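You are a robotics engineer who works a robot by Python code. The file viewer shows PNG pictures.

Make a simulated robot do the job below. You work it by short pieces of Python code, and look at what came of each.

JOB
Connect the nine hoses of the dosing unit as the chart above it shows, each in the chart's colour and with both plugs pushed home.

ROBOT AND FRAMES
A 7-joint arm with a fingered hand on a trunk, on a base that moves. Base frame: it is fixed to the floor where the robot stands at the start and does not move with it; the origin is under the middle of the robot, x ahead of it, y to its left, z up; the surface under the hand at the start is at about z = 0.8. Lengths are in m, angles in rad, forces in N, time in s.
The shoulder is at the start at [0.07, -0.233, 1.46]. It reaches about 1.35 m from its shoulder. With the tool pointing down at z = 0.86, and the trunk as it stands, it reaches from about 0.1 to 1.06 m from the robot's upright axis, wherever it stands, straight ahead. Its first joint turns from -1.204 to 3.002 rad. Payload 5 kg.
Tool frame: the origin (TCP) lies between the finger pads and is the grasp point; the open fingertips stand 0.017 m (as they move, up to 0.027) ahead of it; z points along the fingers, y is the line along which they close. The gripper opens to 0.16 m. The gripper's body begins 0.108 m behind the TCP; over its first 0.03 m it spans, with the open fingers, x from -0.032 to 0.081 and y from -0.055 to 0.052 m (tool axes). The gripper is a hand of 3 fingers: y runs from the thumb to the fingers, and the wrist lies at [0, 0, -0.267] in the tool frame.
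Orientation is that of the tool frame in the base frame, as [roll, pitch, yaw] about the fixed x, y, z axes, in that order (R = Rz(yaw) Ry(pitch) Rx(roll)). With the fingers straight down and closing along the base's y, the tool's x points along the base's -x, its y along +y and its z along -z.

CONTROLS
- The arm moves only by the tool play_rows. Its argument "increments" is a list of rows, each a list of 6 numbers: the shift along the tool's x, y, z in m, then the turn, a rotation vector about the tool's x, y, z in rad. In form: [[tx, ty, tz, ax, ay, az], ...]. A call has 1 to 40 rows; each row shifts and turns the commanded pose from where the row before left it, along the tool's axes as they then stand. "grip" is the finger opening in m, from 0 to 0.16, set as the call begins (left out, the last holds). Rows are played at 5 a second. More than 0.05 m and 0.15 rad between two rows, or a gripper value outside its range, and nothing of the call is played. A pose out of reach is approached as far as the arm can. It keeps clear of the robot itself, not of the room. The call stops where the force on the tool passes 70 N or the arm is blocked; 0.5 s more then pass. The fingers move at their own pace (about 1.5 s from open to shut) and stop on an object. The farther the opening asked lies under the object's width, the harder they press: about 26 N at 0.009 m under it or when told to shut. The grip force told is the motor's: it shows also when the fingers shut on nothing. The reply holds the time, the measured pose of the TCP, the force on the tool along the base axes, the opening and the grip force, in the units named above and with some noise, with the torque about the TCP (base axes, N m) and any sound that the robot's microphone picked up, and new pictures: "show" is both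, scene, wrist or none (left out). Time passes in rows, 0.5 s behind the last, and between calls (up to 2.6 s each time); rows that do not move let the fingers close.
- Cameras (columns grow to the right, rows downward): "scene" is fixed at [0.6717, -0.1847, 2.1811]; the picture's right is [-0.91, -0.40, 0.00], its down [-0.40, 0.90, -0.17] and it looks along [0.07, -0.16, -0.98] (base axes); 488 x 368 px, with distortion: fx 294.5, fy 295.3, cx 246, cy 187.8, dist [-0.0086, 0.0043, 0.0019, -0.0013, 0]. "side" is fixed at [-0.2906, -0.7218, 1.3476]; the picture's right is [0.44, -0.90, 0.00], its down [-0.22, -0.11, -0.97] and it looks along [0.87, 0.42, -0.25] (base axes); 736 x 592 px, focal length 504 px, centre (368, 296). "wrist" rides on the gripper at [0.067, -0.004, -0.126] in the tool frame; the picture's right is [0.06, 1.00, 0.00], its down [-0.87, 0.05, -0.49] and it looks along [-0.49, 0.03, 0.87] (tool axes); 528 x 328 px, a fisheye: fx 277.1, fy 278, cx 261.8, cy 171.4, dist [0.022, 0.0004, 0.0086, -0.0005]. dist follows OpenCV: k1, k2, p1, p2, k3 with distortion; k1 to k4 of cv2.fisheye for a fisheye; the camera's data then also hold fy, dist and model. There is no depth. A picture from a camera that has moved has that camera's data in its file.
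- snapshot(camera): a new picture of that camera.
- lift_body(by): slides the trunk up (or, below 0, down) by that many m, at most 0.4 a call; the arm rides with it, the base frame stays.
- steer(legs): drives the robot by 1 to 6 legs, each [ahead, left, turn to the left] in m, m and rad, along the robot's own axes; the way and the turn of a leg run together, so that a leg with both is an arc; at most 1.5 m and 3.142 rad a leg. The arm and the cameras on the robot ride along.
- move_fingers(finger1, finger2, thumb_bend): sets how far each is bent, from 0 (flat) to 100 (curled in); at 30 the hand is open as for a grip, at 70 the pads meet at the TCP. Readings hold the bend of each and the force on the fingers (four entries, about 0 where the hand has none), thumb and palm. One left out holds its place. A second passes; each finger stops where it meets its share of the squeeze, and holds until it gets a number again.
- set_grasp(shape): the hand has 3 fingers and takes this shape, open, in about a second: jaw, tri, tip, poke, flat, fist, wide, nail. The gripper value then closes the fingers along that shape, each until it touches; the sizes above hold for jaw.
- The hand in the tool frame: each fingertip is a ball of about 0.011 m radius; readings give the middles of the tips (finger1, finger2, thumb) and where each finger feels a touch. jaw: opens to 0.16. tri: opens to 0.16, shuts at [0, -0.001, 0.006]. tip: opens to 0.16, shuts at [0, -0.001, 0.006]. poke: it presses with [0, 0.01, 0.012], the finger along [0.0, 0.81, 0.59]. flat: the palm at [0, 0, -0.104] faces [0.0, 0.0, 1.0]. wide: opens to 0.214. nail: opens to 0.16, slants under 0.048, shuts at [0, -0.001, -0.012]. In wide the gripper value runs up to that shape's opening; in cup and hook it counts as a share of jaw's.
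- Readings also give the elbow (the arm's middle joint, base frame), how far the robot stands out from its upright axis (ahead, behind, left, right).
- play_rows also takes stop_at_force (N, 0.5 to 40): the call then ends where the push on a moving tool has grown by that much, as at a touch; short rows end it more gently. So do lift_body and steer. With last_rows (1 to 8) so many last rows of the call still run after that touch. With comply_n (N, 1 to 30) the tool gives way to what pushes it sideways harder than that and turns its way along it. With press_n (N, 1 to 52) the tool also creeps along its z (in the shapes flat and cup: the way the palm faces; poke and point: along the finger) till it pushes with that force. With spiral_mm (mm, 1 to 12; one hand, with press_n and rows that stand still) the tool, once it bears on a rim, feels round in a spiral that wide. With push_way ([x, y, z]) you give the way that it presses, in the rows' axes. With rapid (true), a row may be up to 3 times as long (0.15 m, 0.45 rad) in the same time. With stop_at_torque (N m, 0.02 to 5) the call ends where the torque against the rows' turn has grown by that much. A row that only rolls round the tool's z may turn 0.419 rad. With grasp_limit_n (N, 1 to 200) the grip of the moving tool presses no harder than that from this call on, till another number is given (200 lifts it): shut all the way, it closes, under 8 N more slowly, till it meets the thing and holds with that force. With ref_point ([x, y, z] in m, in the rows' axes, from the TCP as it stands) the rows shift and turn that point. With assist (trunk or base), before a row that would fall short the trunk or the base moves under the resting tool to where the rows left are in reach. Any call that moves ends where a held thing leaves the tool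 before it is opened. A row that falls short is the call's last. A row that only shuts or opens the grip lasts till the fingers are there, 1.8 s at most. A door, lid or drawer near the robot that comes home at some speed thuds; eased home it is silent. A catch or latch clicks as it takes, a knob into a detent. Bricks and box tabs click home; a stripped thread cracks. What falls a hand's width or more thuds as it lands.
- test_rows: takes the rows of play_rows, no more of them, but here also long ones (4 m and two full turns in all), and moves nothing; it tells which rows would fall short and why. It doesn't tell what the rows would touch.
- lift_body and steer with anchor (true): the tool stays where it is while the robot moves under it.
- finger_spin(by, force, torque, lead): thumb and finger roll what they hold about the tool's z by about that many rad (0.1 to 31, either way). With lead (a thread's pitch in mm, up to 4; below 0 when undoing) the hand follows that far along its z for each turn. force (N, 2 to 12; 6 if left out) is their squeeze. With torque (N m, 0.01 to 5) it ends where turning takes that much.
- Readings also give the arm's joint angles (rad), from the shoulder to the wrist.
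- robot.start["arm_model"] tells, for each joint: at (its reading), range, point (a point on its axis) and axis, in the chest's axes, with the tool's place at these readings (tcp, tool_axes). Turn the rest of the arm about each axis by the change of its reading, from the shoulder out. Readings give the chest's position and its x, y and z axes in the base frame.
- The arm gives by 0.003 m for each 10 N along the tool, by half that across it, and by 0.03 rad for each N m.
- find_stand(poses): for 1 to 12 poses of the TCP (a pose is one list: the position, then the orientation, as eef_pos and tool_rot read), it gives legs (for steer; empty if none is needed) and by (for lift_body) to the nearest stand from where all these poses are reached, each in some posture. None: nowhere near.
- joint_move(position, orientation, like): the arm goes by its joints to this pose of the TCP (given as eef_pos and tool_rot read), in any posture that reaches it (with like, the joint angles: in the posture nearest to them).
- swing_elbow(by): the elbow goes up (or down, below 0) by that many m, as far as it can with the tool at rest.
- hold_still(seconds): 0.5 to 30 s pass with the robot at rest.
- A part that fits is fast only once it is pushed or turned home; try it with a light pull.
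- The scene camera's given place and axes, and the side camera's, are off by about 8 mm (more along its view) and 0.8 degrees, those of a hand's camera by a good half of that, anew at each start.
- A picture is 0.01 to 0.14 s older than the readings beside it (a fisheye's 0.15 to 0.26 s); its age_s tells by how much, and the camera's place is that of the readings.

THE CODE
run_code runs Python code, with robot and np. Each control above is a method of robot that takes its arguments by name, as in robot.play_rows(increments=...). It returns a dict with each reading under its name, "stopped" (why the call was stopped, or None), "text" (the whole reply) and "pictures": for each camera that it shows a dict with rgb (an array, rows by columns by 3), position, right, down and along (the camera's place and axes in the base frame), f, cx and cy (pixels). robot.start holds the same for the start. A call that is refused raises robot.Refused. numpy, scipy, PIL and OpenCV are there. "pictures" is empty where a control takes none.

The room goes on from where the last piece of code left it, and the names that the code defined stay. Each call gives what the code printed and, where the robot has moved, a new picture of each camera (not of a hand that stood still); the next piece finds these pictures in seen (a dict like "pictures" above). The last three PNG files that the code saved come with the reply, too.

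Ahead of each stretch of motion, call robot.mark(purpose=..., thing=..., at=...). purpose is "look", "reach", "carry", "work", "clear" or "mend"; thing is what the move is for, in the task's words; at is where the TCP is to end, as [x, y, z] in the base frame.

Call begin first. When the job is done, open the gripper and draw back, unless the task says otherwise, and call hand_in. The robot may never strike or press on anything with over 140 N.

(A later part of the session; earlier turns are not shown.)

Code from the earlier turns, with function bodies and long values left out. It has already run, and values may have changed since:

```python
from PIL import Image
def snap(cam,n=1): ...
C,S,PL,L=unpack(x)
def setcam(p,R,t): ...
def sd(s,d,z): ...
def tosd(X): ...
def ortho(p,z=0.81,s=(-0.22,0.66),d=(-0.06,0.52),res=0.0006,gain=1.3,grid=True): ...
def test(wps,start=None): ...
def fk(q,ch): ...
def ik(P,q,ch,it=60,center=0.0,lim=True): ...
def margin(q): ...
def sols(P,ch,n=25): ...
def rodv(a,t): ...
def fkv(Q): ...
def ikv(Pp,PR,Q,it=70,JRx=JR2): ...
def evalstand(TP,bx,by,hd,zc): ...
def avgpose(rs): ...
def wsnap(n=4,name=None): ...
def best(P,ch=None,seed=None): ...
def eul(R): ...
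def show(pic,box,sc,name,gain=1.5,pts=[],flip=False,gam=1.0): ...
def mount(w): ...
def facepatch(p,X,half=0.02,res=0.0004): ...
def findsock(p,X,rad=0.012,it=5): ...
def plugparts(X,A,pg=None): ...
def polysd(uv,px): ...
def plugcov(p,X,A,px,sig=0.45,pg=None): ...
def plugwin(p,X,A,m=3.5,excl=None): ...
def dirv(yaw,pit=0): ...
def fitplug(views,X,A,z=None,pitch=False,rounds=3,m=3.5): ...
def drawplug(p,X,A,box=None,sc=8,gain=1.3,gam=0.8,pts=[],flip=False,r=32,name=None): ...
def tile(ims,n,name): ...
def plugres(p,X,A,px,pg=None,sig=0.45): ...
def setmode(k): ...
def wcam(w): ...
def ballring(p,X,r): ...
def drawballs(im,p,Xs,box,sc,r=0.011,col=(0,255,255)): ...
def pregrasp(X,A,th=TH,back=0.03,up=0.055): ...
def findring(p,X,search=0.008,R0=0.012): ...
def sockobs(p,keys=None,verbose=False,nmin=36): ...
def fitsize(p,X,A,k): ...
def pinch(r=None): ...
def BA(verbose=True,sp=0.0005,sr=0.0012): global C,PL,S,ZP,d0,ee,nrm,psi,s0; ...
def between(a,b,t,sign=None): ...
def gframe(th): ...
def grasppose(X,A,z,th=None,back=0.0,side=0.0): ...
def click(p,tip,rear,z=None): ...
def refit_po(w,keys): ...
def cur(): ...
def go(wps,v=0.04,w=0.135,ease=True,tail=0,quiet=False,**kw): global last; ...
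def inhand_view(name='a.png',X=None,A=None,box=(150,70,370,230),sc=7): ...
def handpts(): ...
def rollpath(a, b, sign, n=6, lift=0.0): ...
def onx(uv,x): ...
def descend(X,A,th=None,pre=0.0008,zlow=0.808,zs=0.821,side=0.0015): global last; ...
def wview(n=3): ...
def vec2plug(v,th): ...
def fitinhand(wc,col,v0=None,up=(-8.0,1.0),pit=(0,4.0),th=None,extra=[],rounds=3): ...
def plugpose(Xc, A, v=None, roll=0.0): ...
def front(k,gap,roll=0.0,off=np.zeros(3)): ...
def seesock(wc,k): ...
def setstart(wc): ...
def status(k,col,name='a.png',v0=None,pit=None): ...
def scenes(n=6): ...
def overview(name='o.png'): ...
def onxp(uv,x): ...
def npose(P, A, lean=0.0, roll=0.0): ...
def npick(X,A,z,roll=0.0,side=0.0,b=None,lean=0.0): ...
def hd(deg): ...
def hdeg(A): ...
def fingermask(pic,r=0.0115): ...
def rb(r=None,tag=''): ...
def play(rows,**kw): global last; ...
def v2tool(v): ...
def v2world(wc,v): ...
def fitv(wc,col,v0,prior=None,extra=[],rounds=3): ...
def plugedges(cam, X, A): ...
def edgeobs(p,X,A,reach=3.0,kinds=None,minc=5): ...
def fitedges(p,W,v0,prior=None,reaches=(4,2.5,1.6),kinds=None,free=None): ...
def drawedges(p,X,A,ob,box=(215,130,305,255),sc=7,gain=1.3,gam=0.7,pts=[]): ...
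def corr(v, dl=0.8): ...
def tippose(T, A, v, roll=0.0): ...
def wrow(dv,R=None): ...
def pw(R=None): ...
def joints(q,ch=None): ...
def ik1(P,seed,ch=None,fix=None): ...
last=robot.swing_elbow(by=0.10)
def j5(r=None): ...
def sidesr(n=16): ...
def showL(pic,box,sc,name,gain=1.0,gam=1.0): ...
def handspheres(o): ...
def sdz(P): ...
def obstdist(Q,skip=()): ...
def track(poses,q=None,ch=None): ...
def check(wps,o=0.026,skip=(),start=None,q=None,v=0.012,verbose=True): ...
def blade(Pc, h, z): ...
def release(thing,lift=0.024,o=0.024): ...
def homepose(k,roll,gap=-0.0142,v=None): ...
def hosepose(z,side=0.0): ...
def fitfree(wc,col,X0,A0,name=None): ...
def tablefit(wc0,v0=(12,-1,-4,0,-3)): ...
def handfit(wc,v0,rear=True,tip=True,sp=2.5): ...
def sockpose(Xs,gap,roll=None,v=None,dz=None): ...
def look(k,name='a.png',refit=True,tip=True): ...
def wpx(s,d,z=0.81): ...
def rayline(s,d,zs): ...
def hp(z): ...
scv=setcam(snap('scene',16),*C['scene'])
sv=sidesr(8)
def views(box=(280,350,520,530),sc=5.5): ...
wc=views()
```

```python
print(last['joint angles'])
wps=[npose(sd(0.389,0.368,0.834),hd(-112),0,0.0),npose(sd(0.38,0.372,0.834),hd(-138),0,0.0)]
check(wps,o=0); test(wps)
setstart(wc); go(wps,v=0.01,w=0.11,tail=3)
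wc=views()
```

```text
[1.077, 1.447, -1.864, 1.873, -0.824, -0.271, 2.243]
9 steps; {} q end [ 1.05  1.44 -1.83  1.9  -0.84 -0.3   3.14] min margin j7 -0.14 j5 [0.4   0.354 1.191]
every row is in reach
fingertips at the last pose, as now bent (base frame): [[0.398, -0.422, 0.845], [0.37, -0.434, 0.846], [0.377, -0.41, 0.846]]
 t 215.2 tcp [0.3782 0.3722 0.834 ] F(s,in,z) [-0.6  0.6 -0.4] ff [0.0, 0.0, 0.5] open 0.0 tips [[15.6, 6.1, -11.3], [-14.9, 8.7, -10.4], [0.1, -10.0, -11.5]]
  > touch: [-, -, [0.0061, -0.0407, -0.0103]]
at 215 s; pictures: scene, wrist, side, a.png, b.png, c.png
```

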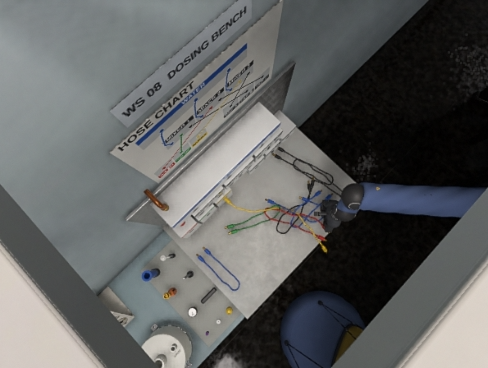

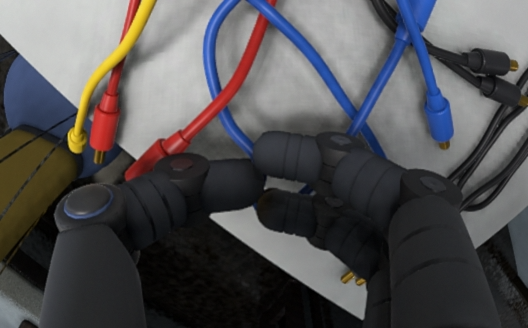

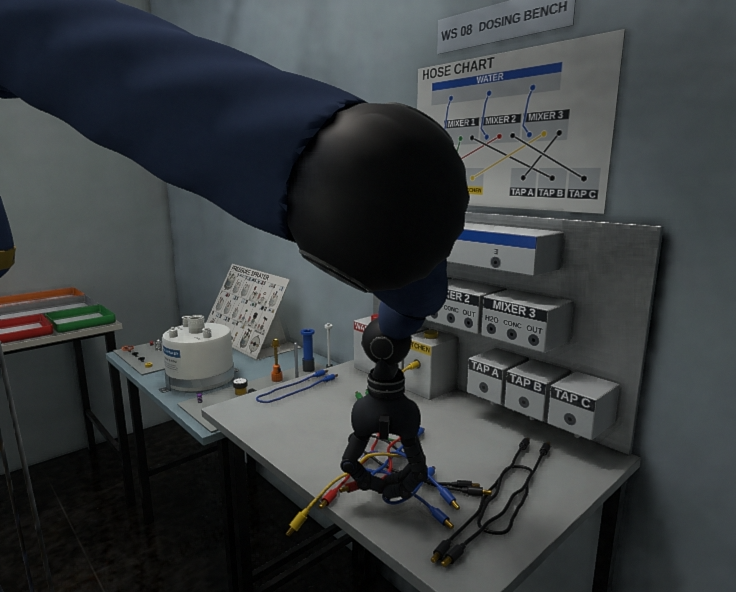

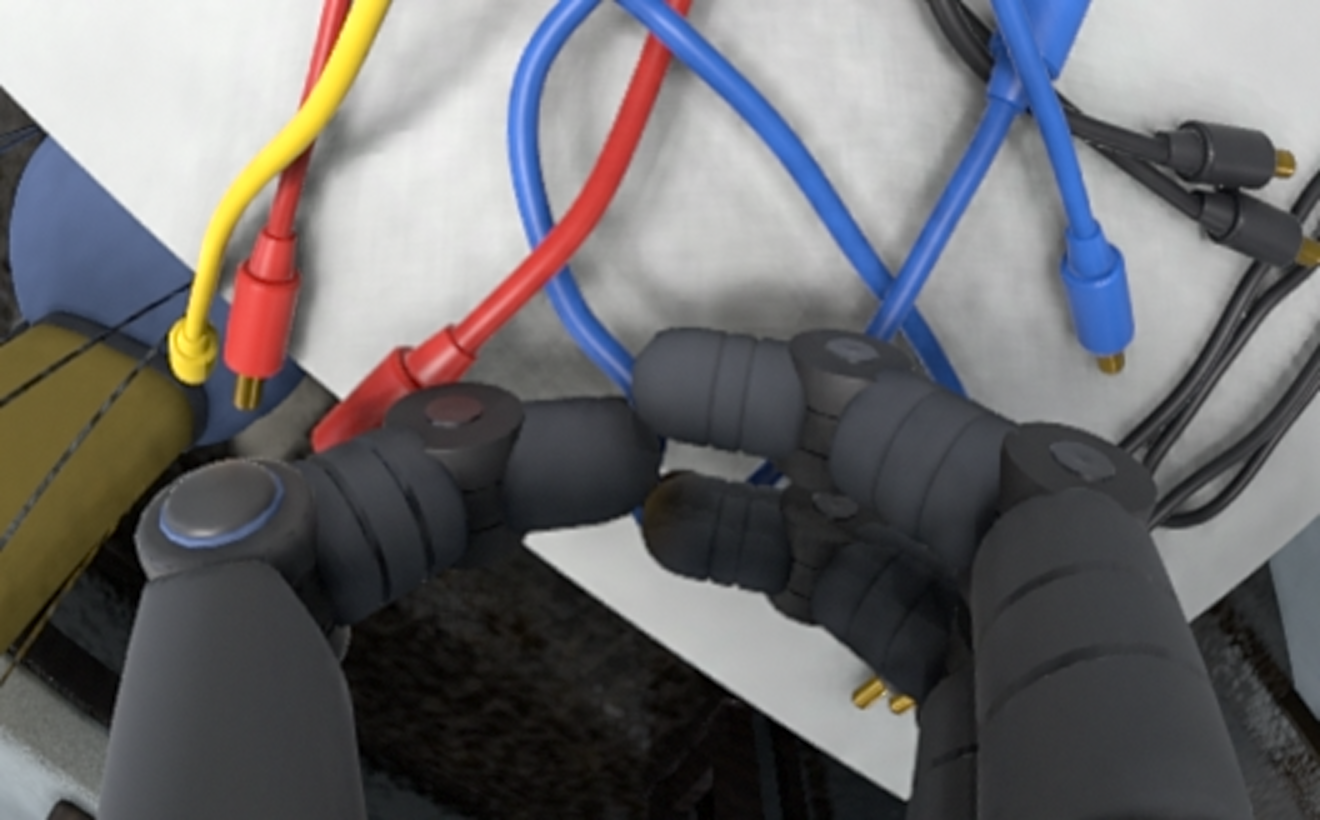

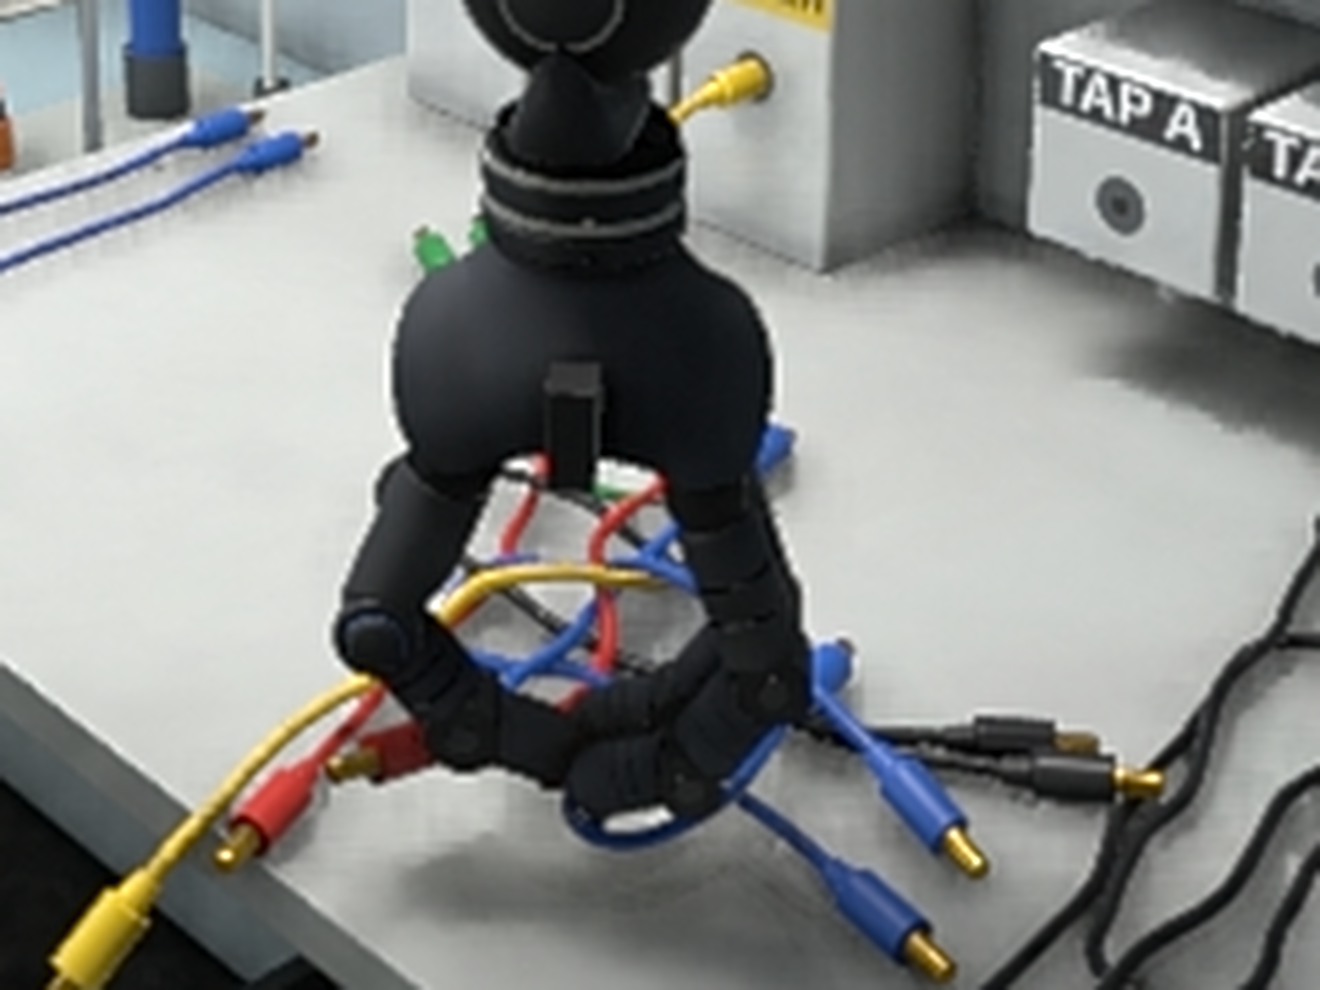

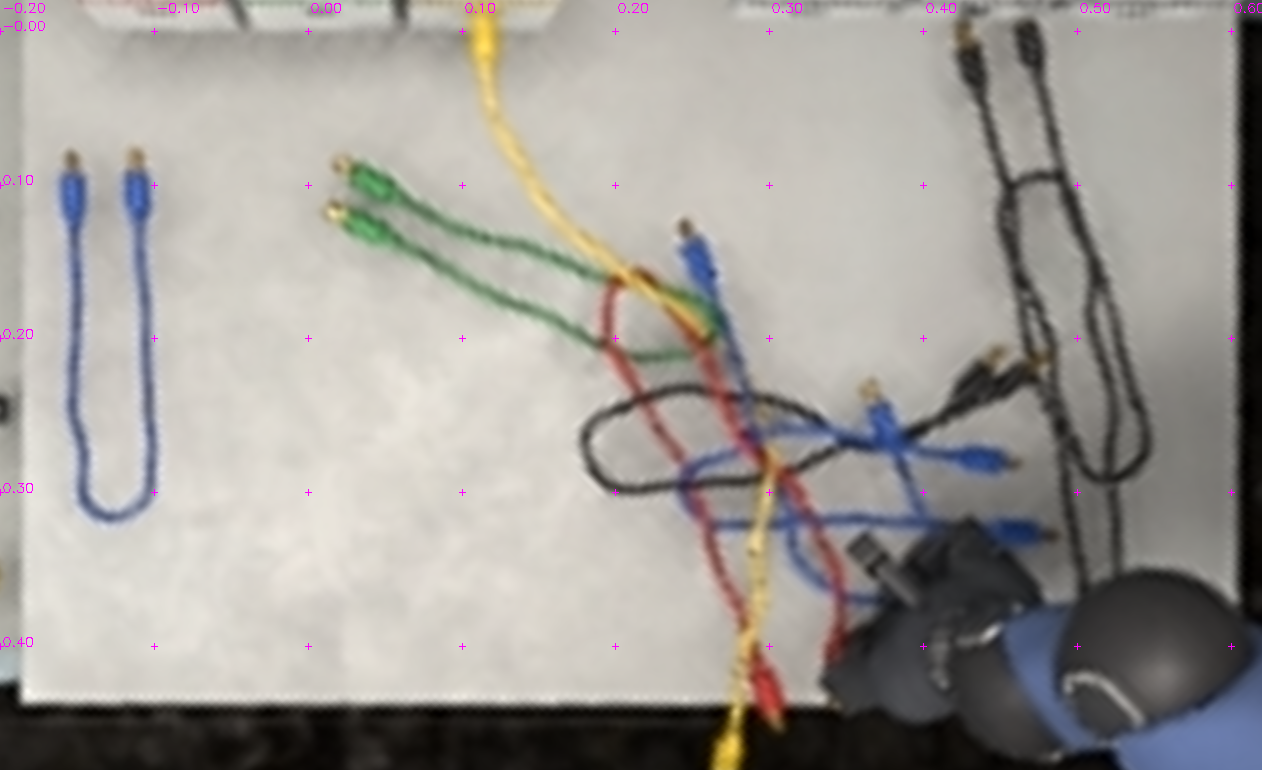

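```python
print(np.round(last['joint angles'],2),tosd(np.array(last['elbow'])))
wps=[npose(sd(0.362,0.375,0.875),hd(-135),0,0.0),npose(sd(0.335,0.362,0.915),hd(-130),0,0.0)]
setstart(wc); go(wps,v=0.012,w=0.11,tail=3)
wc=views()
```

```text
[-0.25  1.23 -0.22  1.87 -1.21 -0.46  2.99] [0.6533 0.6654 1.3454]
 t 218.5 tcp [0.3348 0.3598 0.9142] F(s,in,z) [-0.4  0.2 -1.3] ff [0.0, 0.1, 0.0] open 0.0 tips [[15.6, 6.1, -11.3], [-14.6, 8.2, -10.9], [0.1, -10.0, -11.5]]
at 218 s; pictures: scene, wrist, side, a.png, b.png, c.png
```

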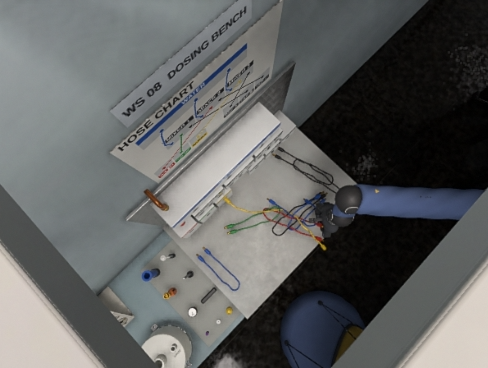

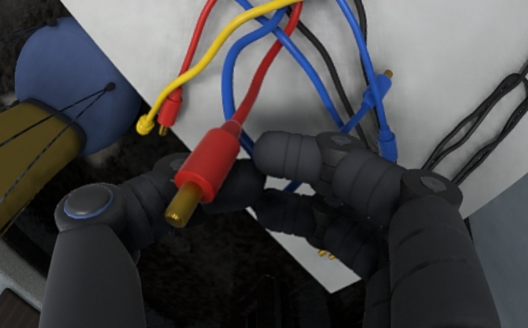

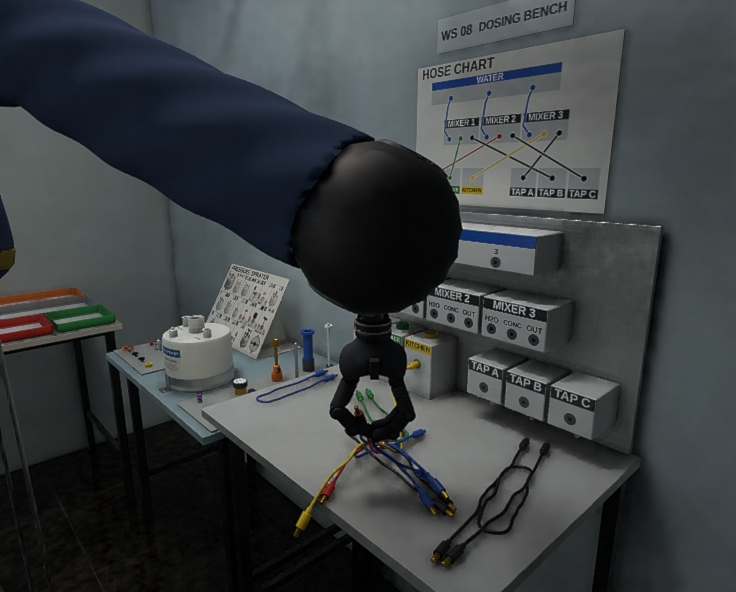

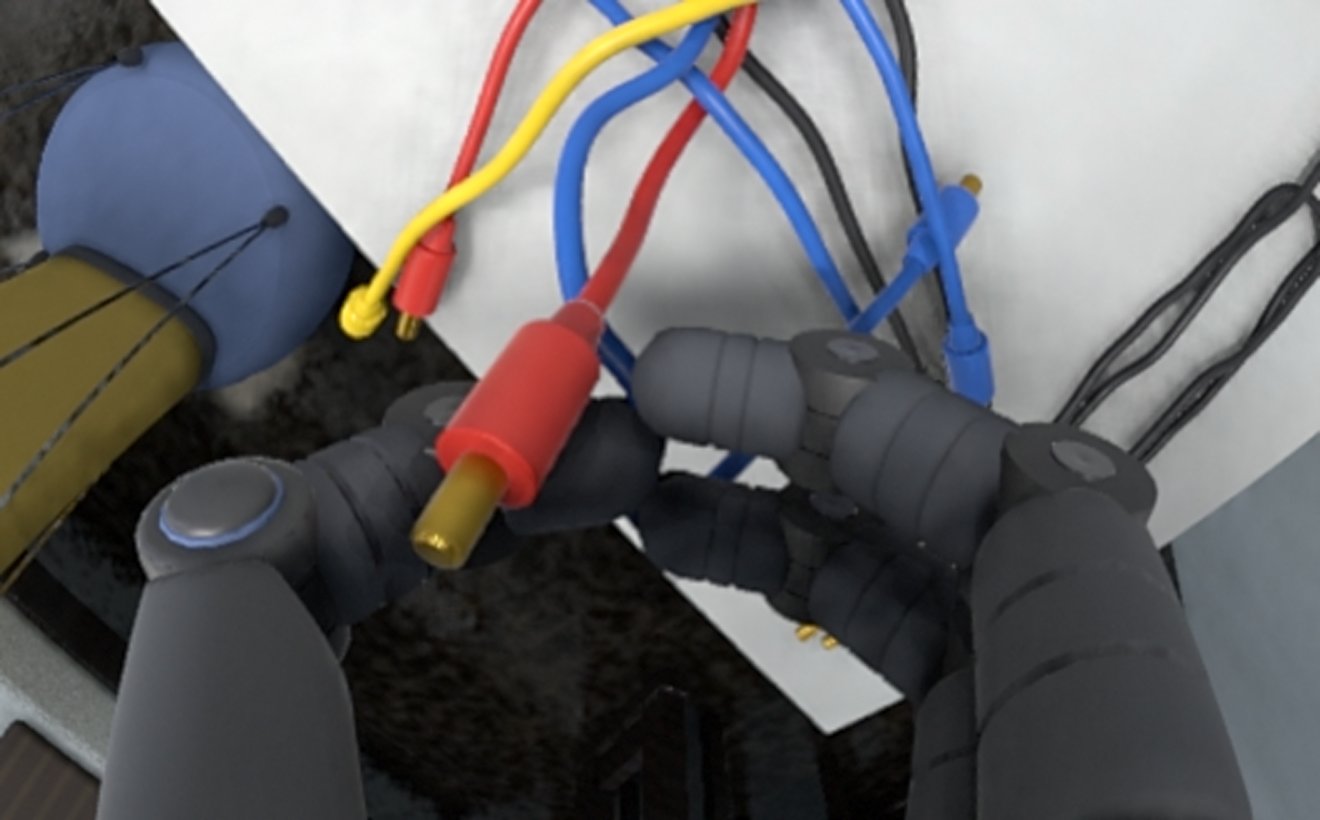

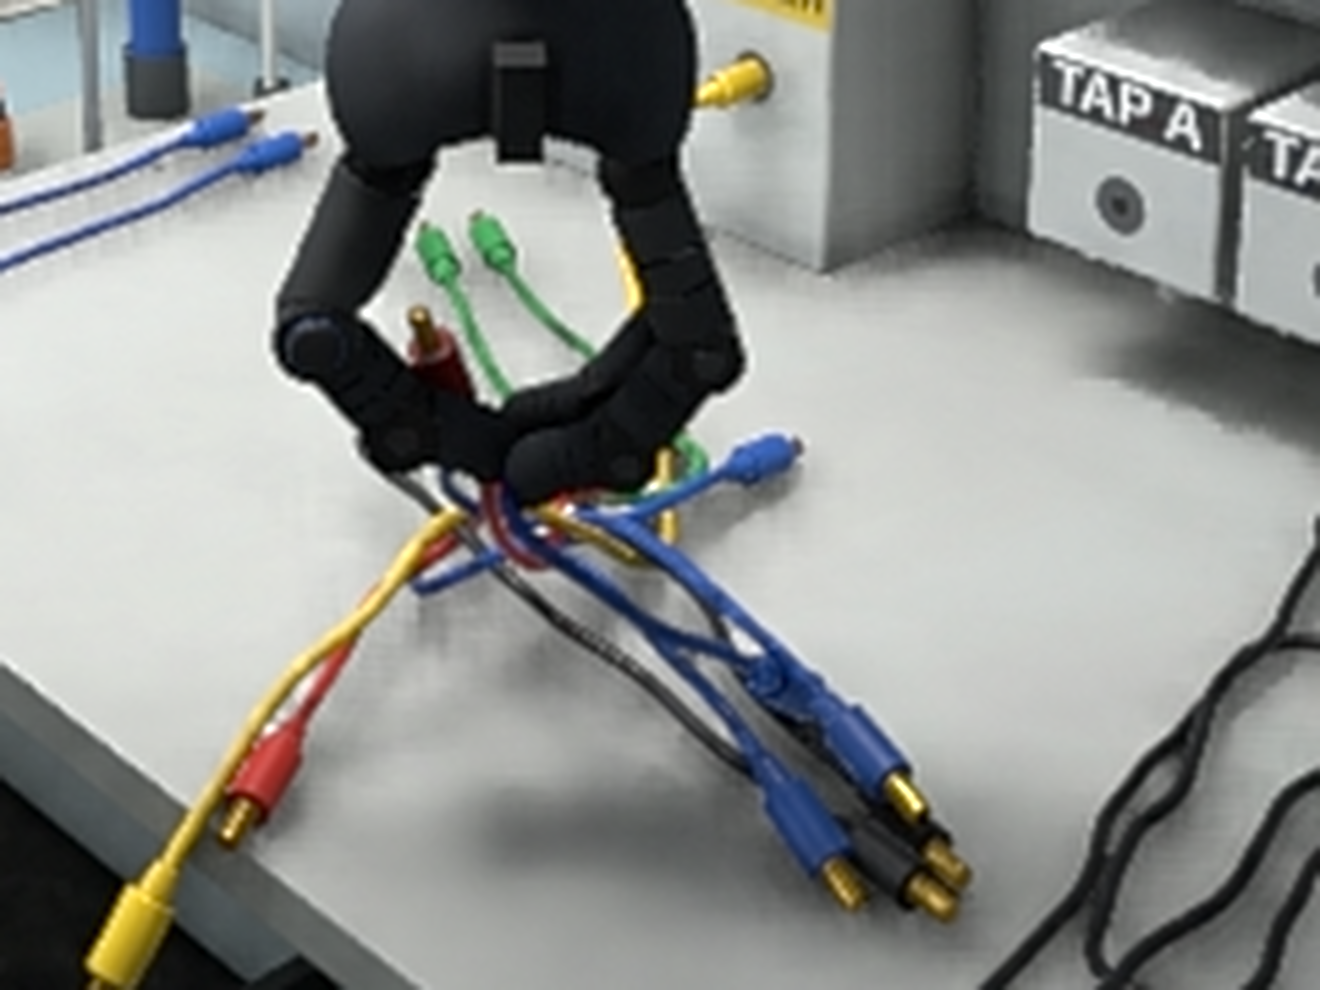

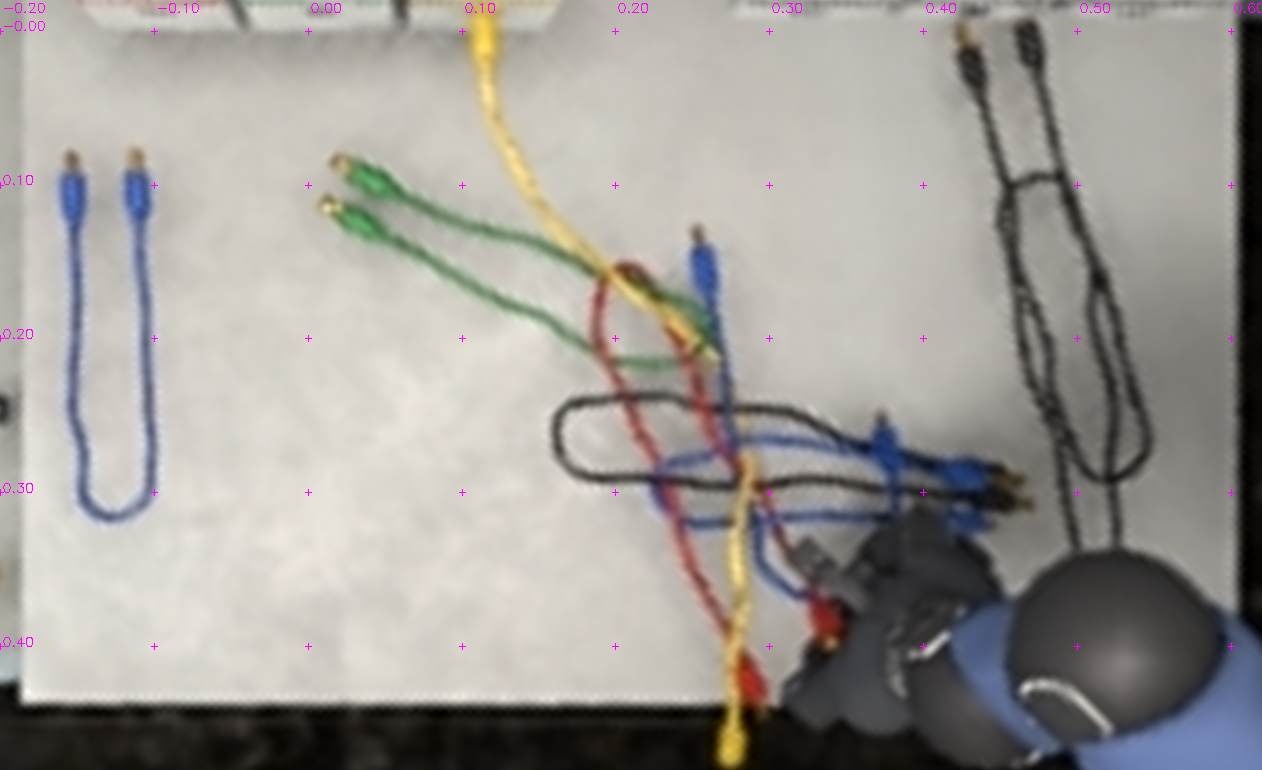

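```python
import inspect
views()
print(last['text'] if isinstance(last,dict) else last)
```

```text
time: 218.5
eef_pos: [0.41, -0.3828, 0.9142]
tool_rot: [-3.14, -0.004, 0.495]
wrist_force: [0.1, -0.2, -0.6]
mean force: [0.36, 0.3, -1.33]
moment: [0.01, -0.04, 0.0]
opening: 0.0
finger_force: 10.2
shape: nail
bend: [76.0, 75.0, 83.0]
finger forces: [0.0, 0.1, 0.1, 0.1, 0.0, 0.1]
fingertips: [[0.0156, 0.0061, -0.0113], [-0.0146, 0.0082, -0.0109], [0.0001, -0.01, -0.0115]]
joint angles: [-0.147, 1.183, -0.117, 1.99, -1.48, -0.468, 3.037]
elbow: [0.0274, -0.5609, 1.3185]
joints allow a turn about the tool's z of: [0.0, -5.934]
trunk travel left (down, up): [-0.931, 0.009]
robot x, y, heading: [-0.0509, 0.1935, 0.0]
stands out: [0.542, 0.28, 0.28, 0.856]
chest position: [-0.0469, 0.1816, 1.5387]
chest axes: [[1.0, -0.0003, -0.002], [0.0003, 1.0, 0.0061], [0.002, -0.0061, 1.0]]
at 218 s; pictures: a.png, b.png, c.png
```

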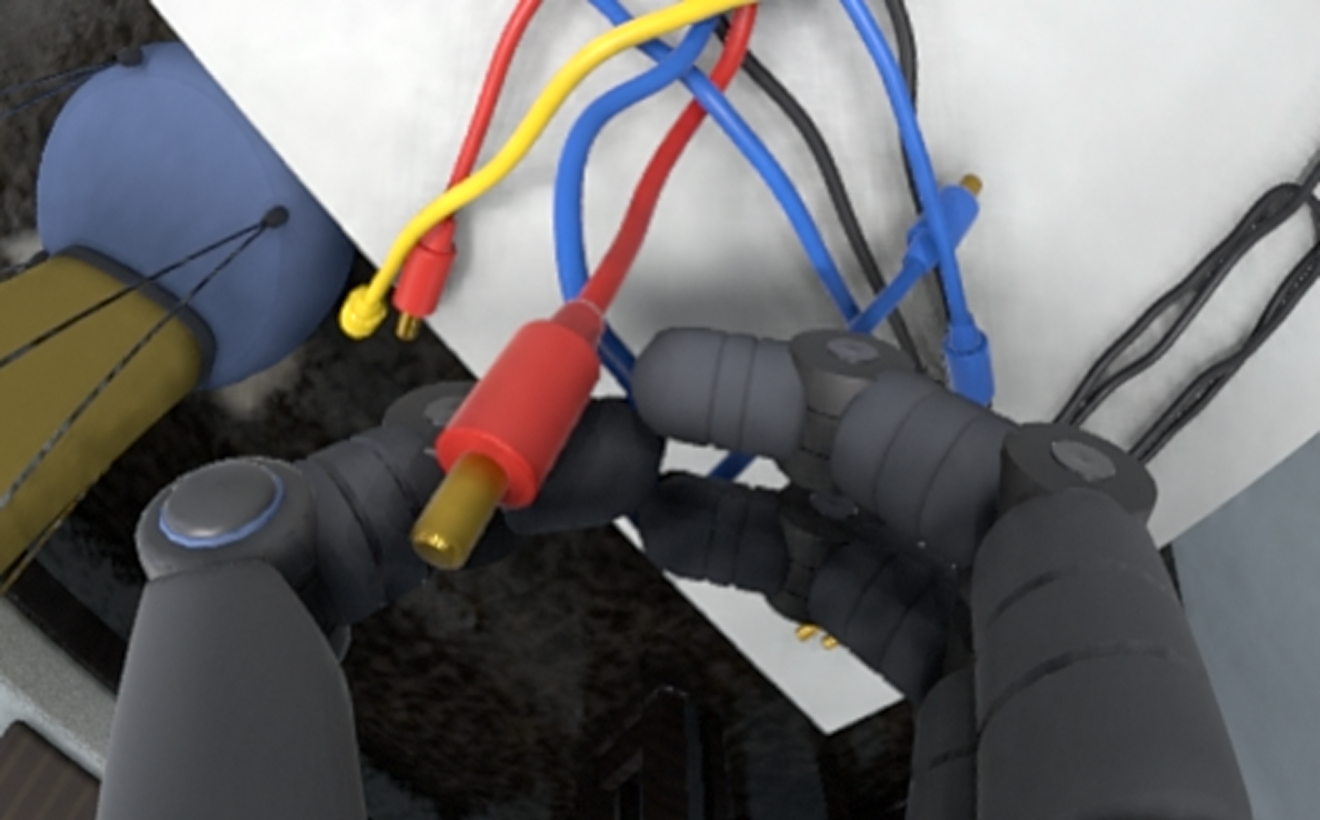

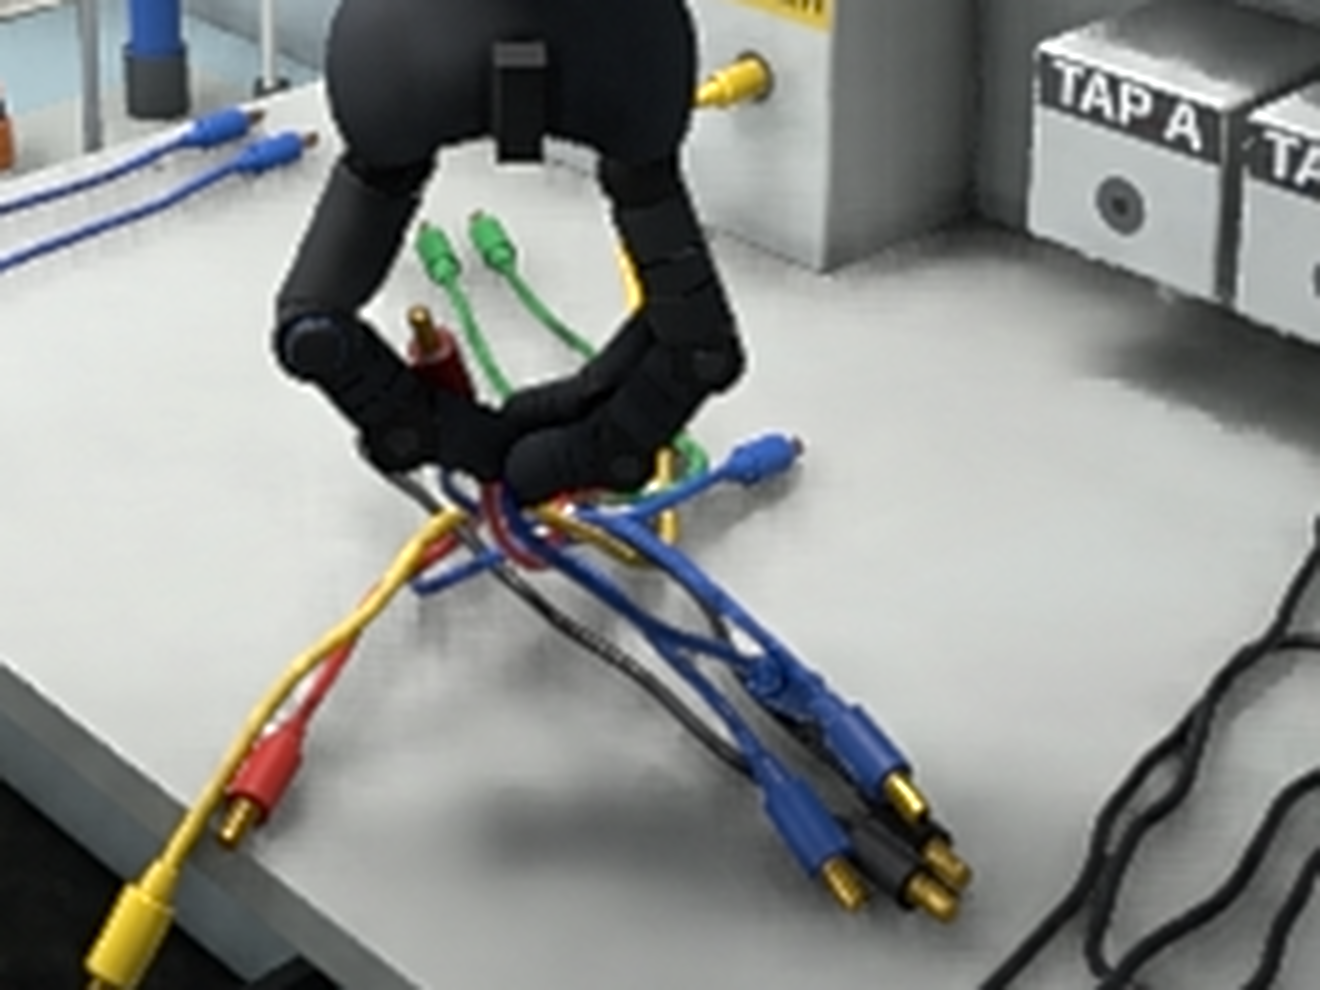

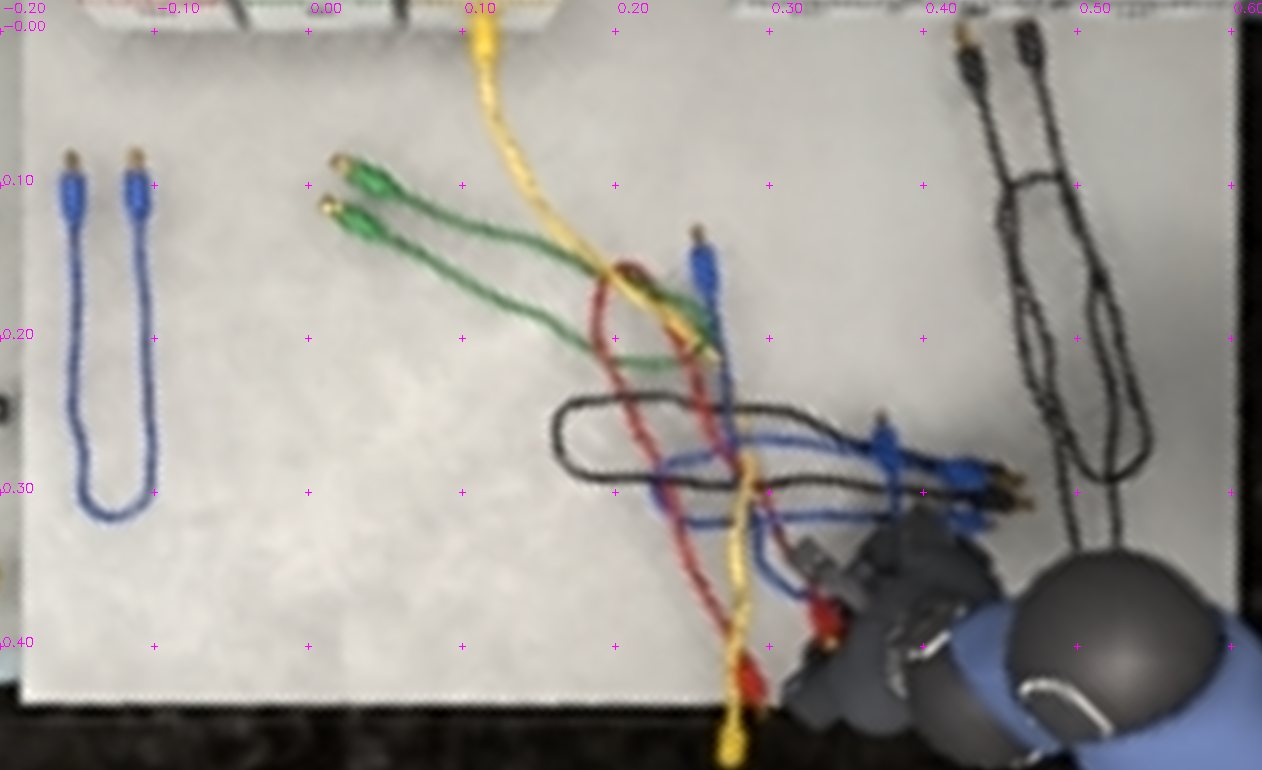

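```python
sv=sidesr(10); showL(sv,(330,425,460,505),10,'b.png',1.5,0.85)
scv=setcam(snap('scene',12),*C['scene']); Image.fromarray(ortho(scv,z=0.82,s=(0.12,0.48),d=(0.12,0.48),res=0.00033)).save('c.png')
```

```text
at 218 s; pictures: b.png, c.png
```

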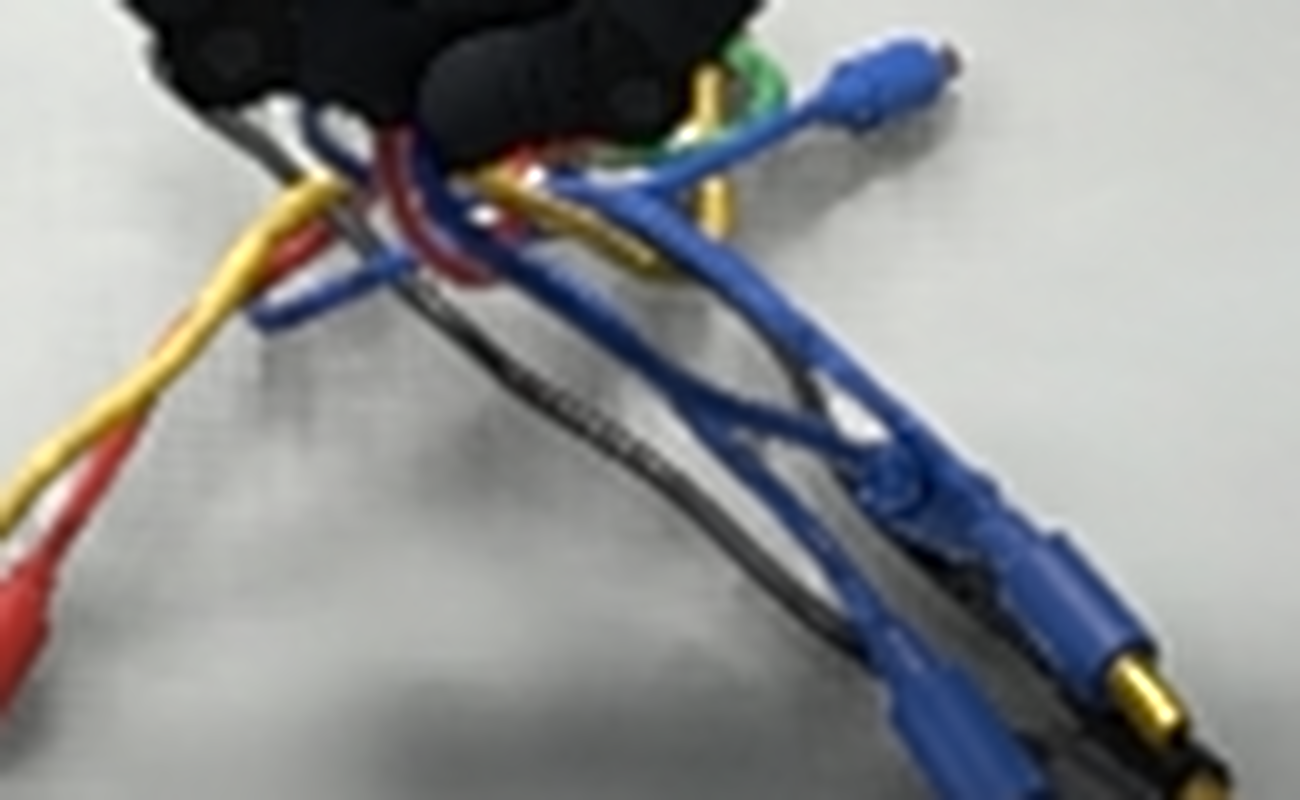

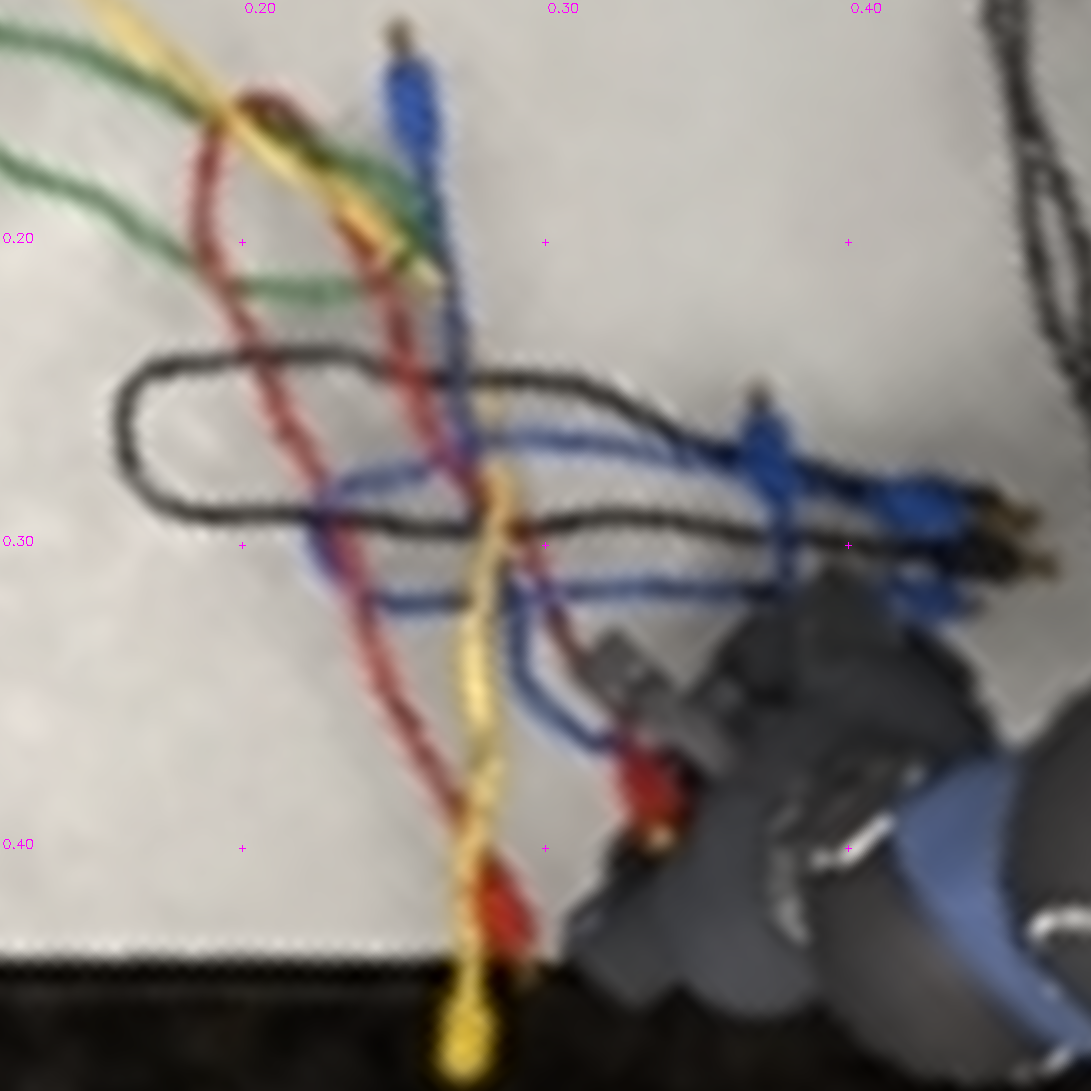

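```python
P=npose(sd(0.305,0.345,0.975),hd(-122))
check([P],o=0.0)
robot.mark(purpose='work',thing='blue hose (free it from the tangle)',at=[float(v) for v in P[0]])
go([P],v=0.014,tail=3)
wc=views((280,300,520,530),5.0)
```

```text
6 steps; {} q end [ 0.03  1.19 -0.17  2.05 -1.63 -0.4   3.03] min margin j5 -0.17 j5 [0.328 0.316 1.328]
 t 219.9 tcp [0.3157 0.3488 0.9554] F(s,in,z) [ 0.  -0.9 -1.9] ff [0.0, 0.0, 0.0] open 0.0 tips [[15.6, 6.1, -11.3], [-14.6, 8.2, -10.9], [0.1, -10.0, -11.5]]
  > out of reach, approached as far as the arm can: row 6 (row 6: joint 5, 7 at its end (1 is at the shoulder); short by 0.012 m and 0.017 rad)
at 222 s; pictures: scene, wrist, side, a.png, b.png, c.png
```

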